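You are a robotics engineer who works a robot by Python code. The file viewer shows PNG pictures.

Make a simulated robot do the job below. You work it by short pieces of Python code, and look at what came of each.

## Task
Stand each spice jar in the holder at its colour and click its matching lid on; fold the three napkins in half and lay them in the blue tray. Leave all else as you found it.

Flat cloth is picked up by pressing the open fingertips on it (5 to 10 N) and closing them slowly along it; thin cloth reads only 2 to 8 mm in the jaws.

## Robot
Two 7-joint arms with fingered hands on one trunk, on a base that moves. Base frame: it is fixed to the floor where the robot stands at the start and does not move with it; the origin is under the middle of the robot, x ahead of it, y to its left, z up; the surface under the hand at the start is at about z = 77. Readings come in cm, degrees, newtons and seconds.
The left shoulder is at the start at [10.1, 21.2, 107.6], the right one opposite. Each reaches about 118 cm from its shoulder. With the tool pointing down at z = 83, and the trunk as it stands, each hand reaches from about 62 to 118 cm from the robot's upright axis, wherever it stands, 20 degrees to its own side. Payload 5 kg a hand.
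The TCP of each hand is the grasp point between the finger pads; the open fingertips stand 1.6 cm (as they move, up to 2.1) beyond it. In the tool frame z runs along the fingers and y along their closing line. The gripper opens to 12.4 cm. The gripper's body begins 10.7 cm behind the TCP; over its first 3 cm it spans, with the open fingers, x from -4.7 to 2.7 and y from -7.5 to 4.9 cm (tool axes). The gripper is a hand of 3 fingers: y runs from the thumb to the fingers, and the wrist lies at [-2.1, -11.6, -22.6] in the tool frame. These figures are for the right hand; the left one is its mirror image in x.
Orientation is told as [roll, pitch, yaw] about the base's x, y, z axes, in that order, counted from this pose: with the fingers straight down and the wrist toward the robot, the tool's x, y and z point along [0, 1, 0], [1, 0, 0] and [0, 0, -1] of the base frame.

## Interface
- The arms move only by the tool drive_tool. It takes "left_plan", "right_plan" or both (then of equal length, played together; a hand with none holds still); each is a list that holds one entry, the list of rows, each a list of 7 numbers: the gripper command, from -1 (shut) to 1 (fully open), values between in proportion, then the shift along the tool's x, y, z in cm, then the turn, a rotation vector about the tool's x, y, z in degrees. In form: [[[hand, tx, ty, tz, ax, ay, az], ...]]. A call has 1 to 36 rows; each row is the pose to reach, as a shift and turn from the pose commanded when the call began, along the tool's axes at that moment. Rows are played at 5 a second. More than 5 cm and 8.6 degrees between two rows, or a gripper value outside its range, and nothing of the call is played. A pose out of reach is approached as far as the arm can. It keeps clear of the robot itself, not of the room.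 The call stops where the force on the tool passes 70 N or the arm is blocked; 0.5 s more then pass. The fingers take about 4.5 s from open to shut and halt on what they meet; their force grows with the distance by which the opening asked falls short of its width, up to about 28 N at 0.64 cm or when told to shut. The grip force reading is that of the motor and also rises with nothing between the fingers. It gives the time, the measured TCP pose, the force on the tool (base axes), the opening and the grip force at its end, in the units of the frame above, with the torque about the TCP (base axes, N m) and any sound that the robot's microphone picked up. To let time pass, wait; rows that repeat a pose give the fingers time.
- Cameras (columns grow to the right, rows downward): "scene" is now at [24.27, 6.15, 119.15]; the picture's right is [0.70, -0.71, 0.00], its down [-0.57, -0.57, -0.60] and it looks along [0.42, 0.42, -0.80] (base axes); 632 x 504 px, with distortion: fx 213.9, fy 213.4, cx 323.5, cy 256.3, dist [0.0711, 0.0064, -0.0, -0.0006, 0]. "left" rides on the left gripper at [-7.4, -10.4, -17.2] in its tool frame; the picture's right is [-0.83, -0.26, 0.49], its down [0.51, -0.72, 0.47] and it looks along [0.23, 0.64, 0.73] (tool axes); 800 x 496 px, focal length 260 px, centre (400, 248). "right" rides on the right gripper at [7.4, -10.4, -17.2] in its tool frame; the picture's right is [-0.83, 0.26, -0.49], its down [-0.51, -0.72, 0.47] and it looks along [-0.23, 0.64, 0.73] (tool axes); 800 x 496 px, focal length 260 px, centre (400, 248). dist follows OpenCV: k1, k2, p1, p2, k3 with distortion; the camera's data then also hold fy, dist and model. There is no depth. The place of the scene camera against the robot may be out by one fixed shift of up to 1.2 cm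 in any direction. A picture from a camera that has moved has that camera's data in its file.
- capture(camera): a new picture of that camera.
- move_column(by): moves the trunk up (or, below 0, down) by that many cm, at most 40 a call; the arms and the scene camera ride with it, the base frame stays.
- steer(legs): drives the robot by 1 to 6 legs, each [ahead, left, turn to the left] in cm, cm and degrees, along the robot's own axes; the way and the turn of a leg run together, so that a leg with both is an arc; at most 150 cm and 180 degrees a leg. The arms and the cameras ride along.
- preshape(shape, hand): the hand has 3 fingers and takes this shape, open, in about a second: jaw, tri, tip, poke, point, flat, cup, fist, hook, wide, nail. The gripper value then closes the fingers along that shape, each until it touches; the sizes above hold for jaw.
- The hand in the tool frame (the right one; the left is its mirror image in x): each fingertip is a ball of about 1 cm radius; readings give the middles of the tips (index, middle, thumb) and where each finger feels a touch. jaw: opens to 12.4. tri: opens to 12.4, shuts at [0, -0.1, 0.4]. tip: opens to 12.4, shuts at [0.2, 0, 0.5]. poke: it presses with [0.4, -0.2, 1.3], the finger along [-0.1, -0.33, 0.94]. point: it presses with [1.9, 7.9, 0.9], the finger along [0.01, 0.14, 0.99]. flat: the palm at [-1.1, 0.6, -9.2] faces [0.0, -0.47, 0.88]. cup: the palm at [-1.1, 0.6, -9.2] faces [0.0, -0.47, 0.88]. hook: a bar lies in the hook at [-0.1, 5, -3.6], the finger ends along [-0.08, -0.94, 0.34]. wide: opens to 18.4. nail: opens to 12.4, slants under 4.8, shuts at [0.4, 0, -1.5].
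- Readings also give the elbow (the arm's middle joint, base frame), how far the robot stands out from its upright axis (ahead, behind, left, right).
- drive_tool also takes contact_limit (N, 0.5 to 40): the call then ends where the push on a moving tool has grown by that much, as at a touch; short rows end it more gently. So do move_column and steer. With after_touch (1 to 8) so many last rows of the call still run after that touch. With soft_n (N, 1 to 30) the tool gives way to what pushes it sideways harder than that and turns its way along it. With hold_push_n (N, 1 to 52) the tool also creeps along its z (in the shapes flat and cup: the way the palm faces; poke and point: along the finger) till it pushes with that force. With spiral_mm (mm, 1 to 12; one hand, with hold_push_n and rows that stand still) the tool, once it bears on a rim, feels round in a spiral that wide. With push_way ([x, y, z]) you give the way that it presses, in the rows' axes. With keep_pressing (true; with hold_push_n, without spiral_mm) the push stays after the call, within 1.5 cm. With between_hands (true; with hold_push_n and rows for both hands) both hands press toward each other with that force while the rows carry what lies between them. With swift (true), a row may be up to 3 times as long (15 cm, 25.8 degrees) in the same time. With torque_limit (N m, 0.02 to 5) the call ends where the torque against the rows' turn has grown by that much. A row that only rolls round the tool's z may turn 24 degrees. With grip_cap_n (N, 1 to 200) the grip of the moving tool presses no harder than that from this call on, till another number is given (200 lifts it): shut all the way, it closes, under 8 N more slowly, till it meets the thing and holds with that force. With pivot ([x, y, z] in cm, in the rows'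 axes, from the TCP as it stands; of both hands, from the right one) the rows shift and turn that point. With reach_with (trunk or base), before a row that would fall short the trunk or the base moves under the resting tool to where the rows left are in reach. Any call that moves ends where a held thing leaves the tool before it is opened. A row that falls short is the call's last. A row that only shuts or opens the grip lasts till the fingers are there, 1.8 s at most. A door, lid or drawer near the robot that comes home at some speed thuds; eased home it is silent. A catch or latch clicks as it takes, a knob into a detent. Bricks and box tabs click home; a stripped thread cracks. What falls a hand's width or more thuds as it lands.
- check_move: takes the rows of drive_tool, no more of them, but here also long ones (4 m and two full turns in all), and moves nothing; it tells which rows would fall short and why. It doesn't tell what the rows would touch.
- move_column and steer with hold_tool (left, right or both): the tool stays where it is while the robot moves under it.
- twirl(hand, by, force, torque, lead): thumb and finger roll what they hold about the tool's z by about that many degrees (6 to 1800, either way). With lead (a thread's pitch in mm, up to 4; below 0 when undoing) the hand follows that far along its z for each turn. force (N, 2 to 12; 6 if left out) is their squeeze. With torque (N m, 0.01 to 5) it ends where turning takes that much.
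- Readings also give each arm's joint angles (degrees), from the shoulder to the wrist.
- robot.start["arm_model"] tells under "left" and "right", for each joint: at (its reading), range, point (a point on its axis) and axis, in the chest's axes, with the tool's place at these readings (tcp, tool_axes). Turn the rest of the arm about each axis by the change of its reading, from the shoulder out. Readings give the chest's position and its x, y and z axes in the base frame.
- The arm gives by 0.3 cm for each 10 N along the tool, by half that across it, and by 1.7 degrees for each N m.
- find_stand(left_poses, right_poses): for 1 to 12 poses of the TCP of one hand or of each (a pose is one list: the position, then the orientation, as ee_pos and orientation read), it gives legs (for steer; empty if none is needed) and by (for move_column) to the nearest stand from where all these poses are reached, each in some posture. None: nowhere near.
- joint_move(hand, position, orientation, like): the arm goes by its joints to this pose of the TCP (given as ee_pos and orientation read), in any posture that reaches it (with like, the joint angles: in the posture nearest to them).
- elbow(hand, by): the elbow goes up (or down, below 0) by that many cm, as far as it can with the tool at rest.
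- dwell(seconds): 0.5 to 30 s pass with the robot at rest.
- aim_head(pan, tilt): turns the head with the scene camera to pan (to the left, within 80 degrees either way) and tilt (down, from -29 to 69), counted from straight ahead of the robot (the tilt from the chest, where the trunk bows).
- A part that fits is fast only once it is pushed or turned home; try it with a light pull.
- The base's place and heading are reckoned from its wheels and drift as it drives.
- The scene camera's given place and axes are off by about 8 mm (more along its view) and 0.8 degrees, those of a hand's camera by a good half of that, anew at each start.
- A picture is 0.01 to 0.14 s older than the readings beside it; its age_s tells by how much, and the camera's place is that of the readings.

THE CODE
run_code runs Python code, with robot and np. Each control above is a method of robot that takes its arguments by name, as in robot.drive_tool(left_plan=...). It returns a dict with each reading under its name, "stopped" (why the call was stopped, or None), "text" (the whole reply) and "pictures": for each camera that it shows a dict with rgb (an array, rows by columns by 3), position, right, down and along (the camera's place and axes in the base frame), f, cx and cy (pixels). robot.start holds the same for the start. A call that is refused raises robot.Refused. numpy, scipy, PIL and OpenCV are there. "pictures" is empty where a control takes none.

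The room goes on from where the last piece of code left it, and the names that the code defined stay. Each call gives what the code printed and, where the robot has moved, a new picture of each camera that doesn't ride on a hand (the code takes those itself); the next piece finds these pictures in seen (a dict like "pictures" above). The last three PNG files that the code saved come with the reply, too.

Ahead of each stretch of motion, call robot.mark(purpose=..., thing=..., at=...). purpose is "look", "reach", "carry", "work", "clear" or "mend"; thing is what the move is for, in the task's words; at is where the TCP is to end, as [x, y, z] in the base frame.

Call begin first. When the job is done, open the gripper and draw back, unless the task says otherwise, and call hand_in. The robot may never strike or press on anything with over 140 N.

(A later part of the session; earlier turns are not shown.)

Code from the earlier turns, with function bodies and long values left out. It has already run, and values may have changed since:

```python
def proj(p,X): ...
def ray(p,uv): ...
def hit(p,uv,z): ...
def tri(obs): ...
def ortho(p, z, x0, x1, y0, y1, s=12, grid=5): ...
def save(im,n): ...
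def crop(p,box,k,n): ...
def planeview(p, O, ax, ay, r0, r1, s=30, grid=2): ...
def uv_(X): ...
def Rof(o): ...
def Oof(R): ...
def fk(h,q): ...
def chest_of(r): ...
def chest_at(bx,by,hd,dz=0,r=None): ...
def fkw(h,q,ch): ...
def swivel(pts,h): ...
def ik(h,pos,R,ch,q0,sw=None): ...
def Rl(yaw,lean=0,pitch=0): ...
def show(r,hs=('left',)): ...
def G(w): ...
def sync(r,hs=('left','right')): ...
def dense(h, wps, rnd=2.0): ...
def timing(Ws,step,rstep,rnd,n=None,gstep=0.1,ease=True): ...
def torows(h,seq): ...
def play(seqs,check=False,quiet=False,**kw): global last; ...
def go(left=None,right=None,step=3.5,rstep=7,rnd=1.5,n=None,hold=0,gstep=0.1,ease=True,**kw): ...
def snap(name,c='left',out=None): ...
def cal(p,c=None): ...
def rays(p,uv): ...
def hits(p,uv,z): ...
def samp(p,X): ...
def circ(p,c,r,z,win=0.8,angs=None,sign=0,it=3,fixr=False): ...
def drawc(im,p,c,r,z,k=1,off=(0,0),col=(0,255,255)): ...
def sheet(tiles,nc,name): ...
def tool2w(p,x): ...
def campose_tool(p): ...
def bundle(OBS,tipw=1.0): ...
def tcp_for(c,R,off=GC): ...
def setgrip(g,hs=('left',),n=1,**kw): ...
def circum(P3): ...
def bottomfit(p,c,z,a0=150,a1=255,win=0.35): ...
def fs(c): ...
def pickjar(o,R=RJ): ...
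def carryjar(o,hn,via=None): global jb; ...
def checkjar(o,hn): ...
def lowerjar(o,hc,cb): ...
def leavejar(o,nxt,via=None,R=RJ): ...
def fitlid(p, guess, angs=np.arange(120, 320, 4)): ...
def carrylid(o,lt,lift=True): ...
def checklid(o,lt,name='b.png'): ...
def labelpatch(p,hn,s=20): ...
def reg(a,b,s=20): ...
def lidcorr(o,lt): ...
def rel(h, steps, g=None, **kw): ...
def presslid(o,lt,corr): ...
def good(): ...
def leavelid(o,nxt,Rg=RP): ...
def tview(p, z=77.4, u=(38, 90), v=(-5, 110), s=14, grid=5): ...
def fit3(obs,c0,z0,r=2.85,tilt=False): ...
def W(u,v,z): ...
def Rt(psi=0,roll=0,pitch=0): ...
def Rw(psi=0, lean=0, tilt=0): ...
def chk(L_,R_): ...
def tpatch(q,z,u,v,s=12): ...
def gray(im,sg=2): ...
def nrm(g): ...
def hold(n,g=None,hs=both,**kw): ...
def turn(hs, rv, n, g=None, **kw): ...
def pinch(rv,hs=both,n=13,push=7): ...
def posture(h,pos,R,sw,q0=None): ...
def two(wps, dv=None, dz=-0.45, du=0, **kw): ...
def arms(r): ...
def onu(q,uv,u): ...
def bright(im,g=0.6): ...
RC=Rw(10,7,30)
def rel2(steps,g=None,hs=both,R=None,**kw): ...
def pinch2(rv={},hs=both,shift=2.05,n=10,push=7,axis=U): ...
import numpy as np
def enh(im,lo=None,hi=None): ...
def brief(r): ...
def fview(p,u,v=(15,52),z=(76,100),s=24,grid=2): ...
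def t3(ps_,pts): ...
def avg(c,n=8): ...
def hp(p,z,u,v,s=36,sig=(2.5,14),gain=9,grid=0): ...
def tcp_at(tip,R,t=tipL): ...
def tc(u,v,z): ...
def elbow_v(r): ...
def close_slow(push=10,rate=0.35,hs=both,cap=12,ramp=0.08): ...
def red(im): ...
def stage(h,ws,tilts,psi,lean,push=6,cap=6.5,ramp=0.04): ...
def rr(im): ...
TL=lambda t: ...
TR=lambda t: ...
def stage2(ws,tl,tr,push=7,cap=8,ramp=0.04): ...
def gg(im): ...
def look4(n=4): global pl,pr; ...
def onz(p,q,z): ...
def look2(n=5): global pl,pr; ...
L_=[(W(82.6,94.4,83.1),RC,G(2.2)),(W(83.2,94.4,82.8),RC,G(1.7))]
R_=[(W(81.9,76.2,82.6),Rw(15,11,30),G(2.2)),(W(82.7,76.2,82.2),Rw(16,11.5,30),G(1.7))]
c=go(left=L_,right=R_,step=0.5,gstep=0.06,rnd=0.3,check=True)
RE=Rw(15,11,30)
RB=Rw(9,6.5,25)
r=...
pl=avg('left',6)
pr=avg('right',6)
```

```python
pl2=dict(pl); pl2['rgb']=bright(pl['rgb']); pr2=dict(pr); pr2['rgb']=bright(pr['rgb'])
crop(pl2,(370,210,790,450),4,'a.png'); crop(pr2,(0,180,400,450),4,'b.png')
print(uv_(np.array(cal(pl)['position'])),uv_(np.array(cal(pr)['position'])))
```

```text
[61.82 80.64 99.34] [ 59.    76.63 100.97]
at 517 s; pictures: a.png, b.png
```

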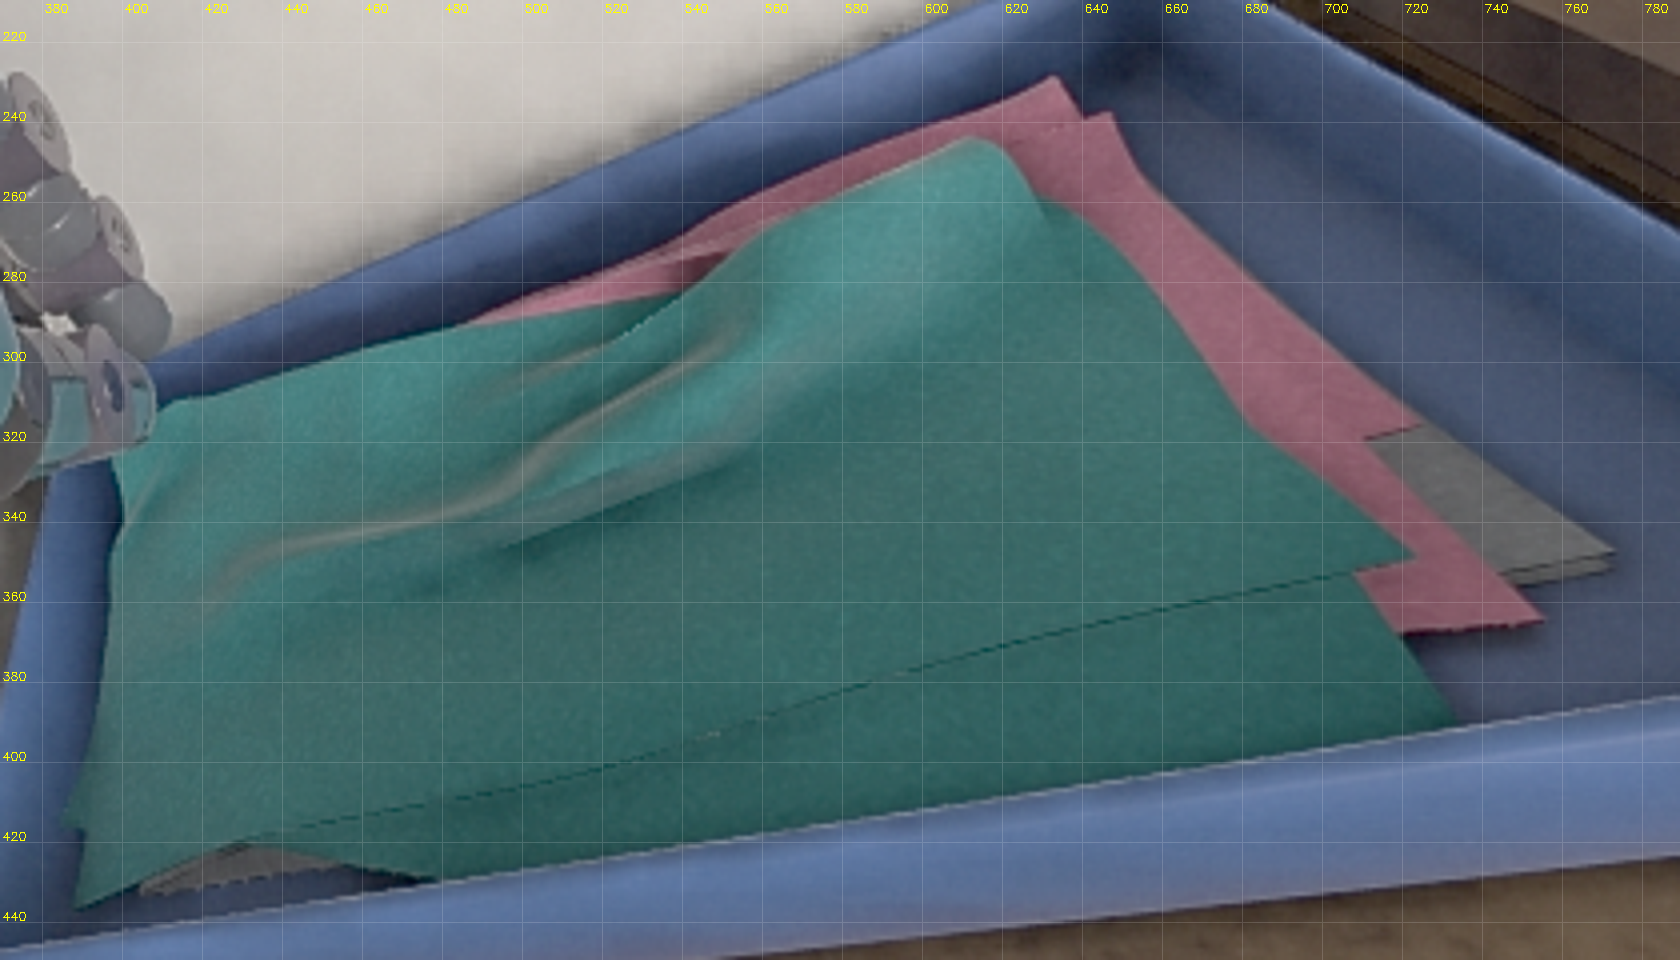

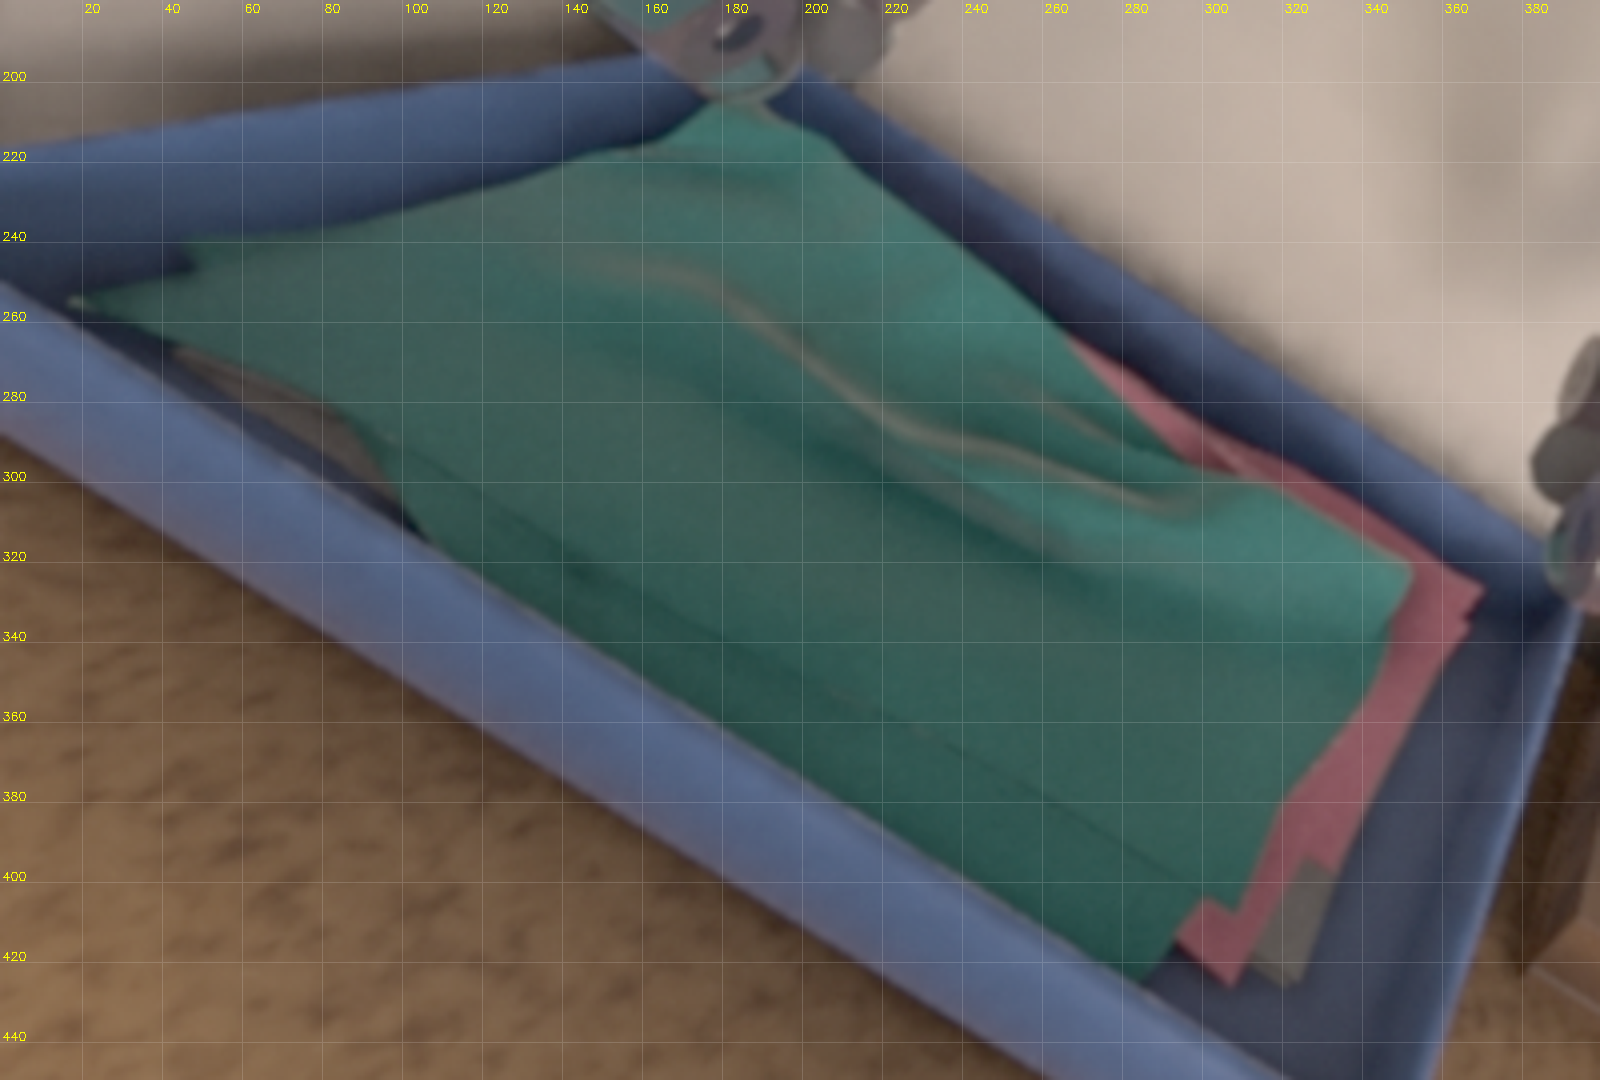

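```python
P=[pl,pr]
print('top right',t3(P,[(724,348),(309,407)]))
print('top left',t3(P,[(388,437),(16,254.5)]))
print('low left',t3(P,[(384,415.5),(45,239.5)]))
print('fold right',t3(P,[(617,245),(352.5,322)]))
print('fold left',t3(P,[(413,309),(205,213)]))
print('pink fold right',t3(P,[(633,228.5),(370.5,327)]))
print('pink top right',t3(P,[(756,365),(307,426)]))
L_=[(W(66,88,94),Rw(6,5,18),G(5)),(W(56,84,97),Rw(3,4,12),G(9))]
R_=[(W(65,62,95),Rw(6,4,18),G(5)),(W(54,42,98),Rw(0,0,12),G(9))]
c=go(left=L_,right=R_,step=3,gstep=0.09,check=True)
```

```text
top right (array([72.53, 74.56, 79.95]), [0.18, 0.18])
top left (array([71.11, 97.12, 80.25]), [0.21, 0.21])
low left (array([72.89, 97.82, 80.35]), [0.16, 0.16])
fold right (array([80.98, 74.95, 81.85]), [0.03, 0.03])
fold left (array([79.46, 92.1 , 84.9 ]), [0.07, 0.07])
pink fold right (array([83.91, 72.61, 80.17]), [0.1, 0.1])
pink top right (array([71.69, 73.94, 79.31]), [0.22, 0.22])
every row is in reach
left fingertips at the last pose, as now bent (base frame): [[43.6, 90.8, 96.8], [42.9, 93.2, 96.9], [42.0, 91.5, 96.8]]
right fingertips at the last pose, as now bent (base frame): [[48.0, 50.4, 98.2], [48.2, 47.9, 98.1], [46.7, 49.2, 98.1]]
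at 517 s; pictures: scene
```

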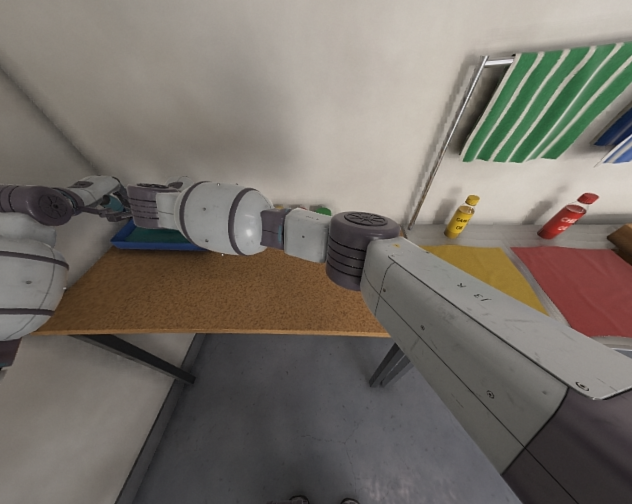

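```python
robot.mark(purpose='clear',thing='napkins in the blue tray',at=W(56,82,97).tolist())
L_=[(W(66,87,94),Rw(6,5,18),G(5)),(W(56,82,97),Rw(3,4,12),G(10))]
R_=[(W(65,62,95),Rw(6,4,18),G(5)),(W(54,42,98),Rw(0,0,12),G(10))]
r=go(left=L_,right=R_,step=3,gstep=0.09,rnd=3,grip_cap_n=200,quiet=True); brief(r); arms(r)
pl=avg('left',6); pr=avg('right',6); ps=avg('scene',8)
save(bright(np.vstack([pl['rgb'],pr['rgb']]),0.7),'a.png')
ps2=dict(ps); ps2['rgb']=bright(ps['rgb'],0.7); crop(ps2,(95,185,345,275),6,'b.png')
save(np.hstack([bright(tview(pl,z=79.0,u=(66,90),v=(67,102),s=22)),bright(tview(ps,z=79.0,u=(66,90),v=(67,102),s=22))]),'c.png')
```

```text
t 521.5 None
  left [55.99 82.01 97.23] F [-0.1, -0.3, 0.5] w 6.98 gf 0.1 tips [[-0.92, 4.57, 0.52], [1.63, 4.67, 0.53], [-0.02, -4.72, 0.46]] touch None
  right [54.26 41.56 98.58] F [1.3, 0.0, -0.5] w 7.6 gf 0.1 tips [[0.92, 4.91, 0.52], [-1.64, 4.96, 0.53], [0.01, -5.08, 0.38]] touch None
left tcp [55.99 82.01 97.23] swivel 45 elbow [ 4. 87. 92.] bulge [ 27.  85. 107.] wrist [ 40.  82. 117.]
right tcp [54.26 41.56 98.58] swivel 75 elbow [ 48.  -3. 110.] bulge [ 43.  23. 115.] wrist [ 38.  39. 118.]
at 522 s; pictures: scene, a.png, b.png, c.png
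```

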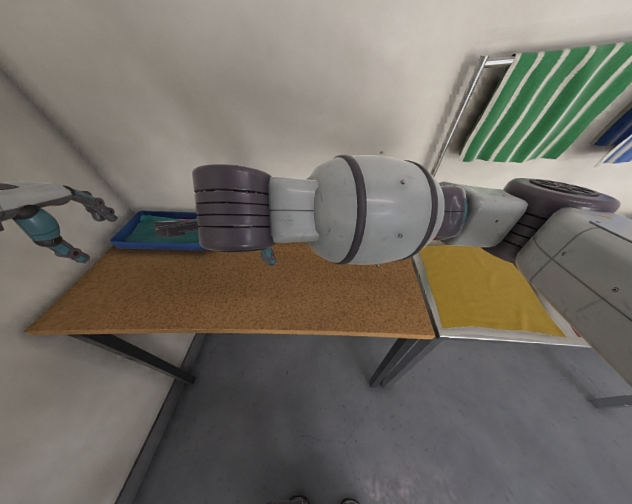

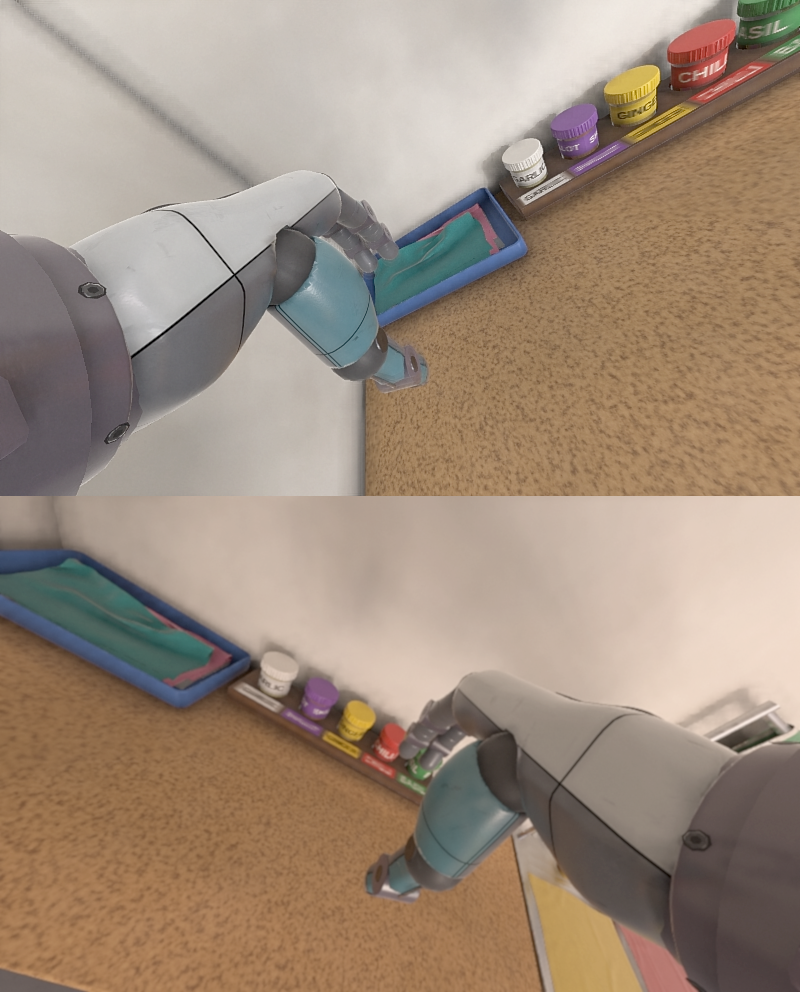

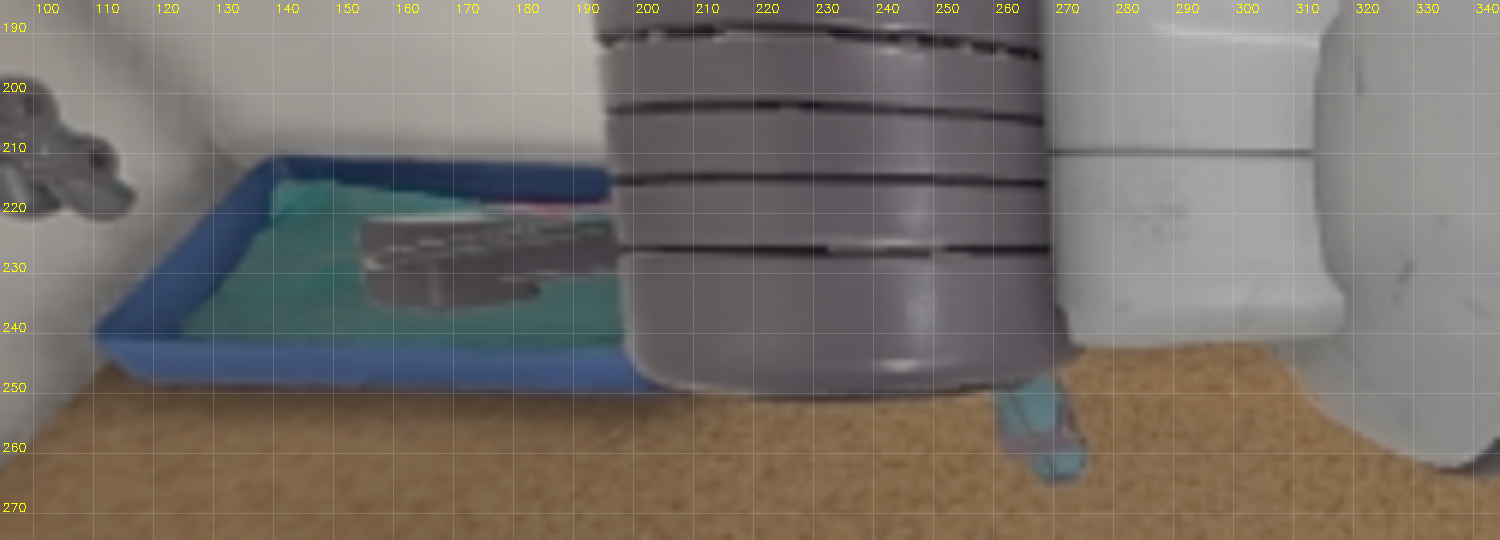

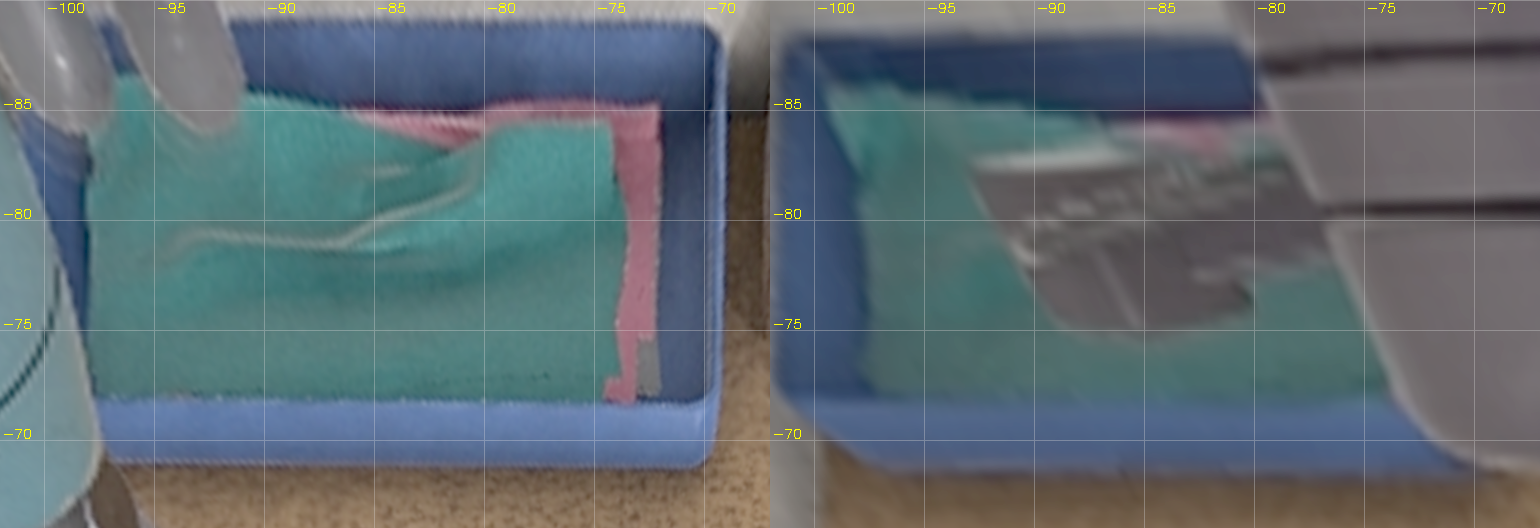

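```python
pl2=dict(pl); pl2['rgb']=bright(pl['rgb'],0.8); pr2=dict(pr); pr2['rgb']=bright(pr['rgb'],0.8)
crop(pl2,(470,0,800,240),4,'a.png'); crop(pr2,(0,40,450,310),3,'b.png')
```

```text
at 522 s; pictures: a.png, b.png
```

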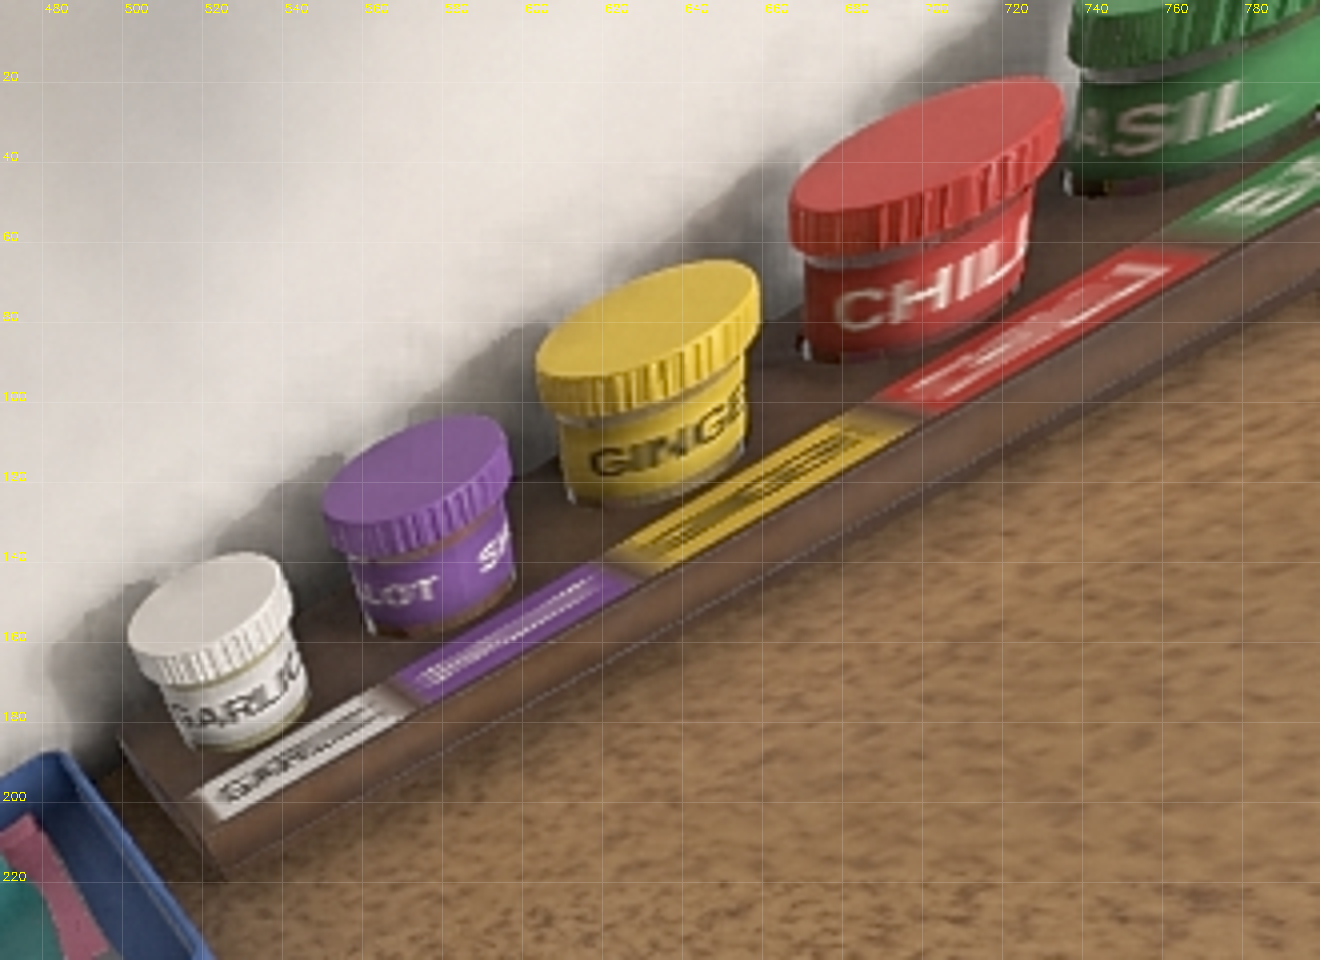

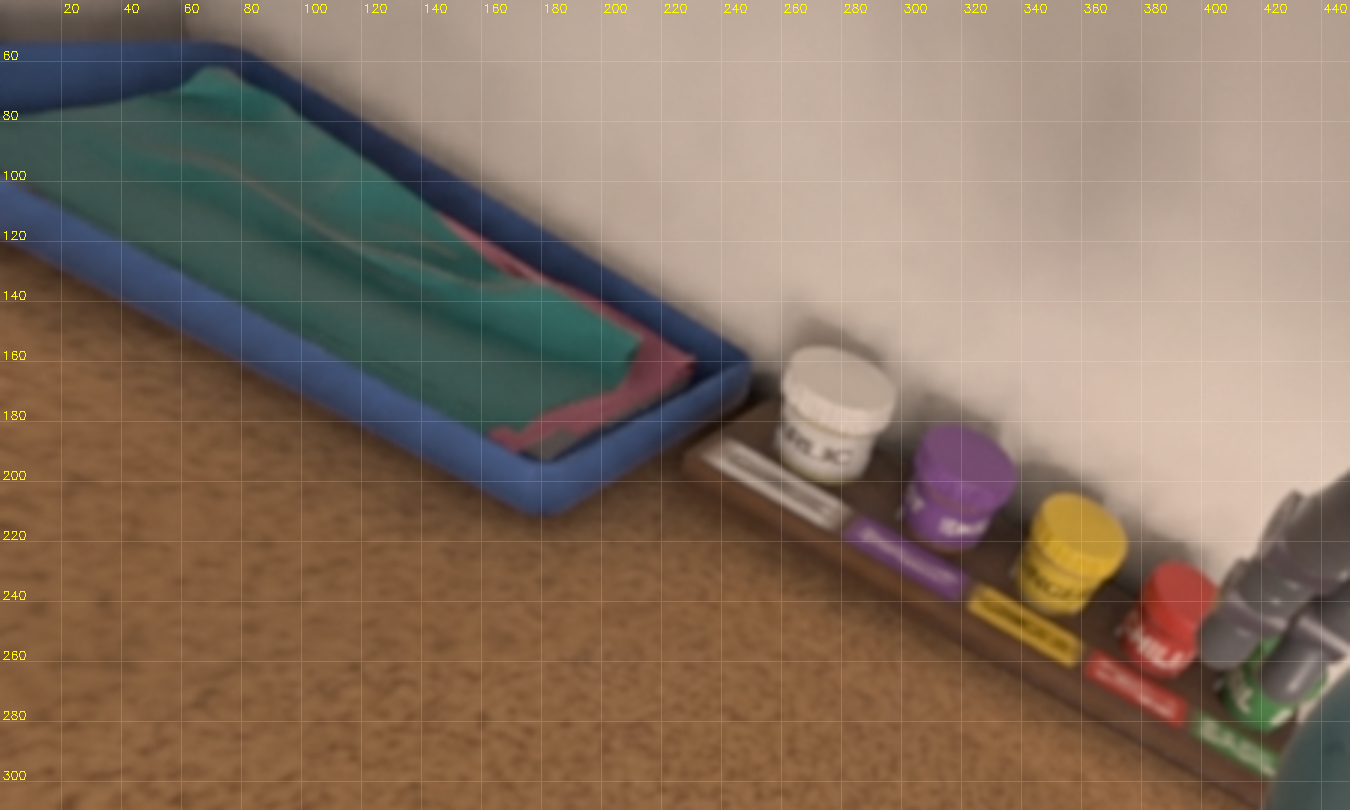

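Request:
hand_in()

```text
Handed in.
```

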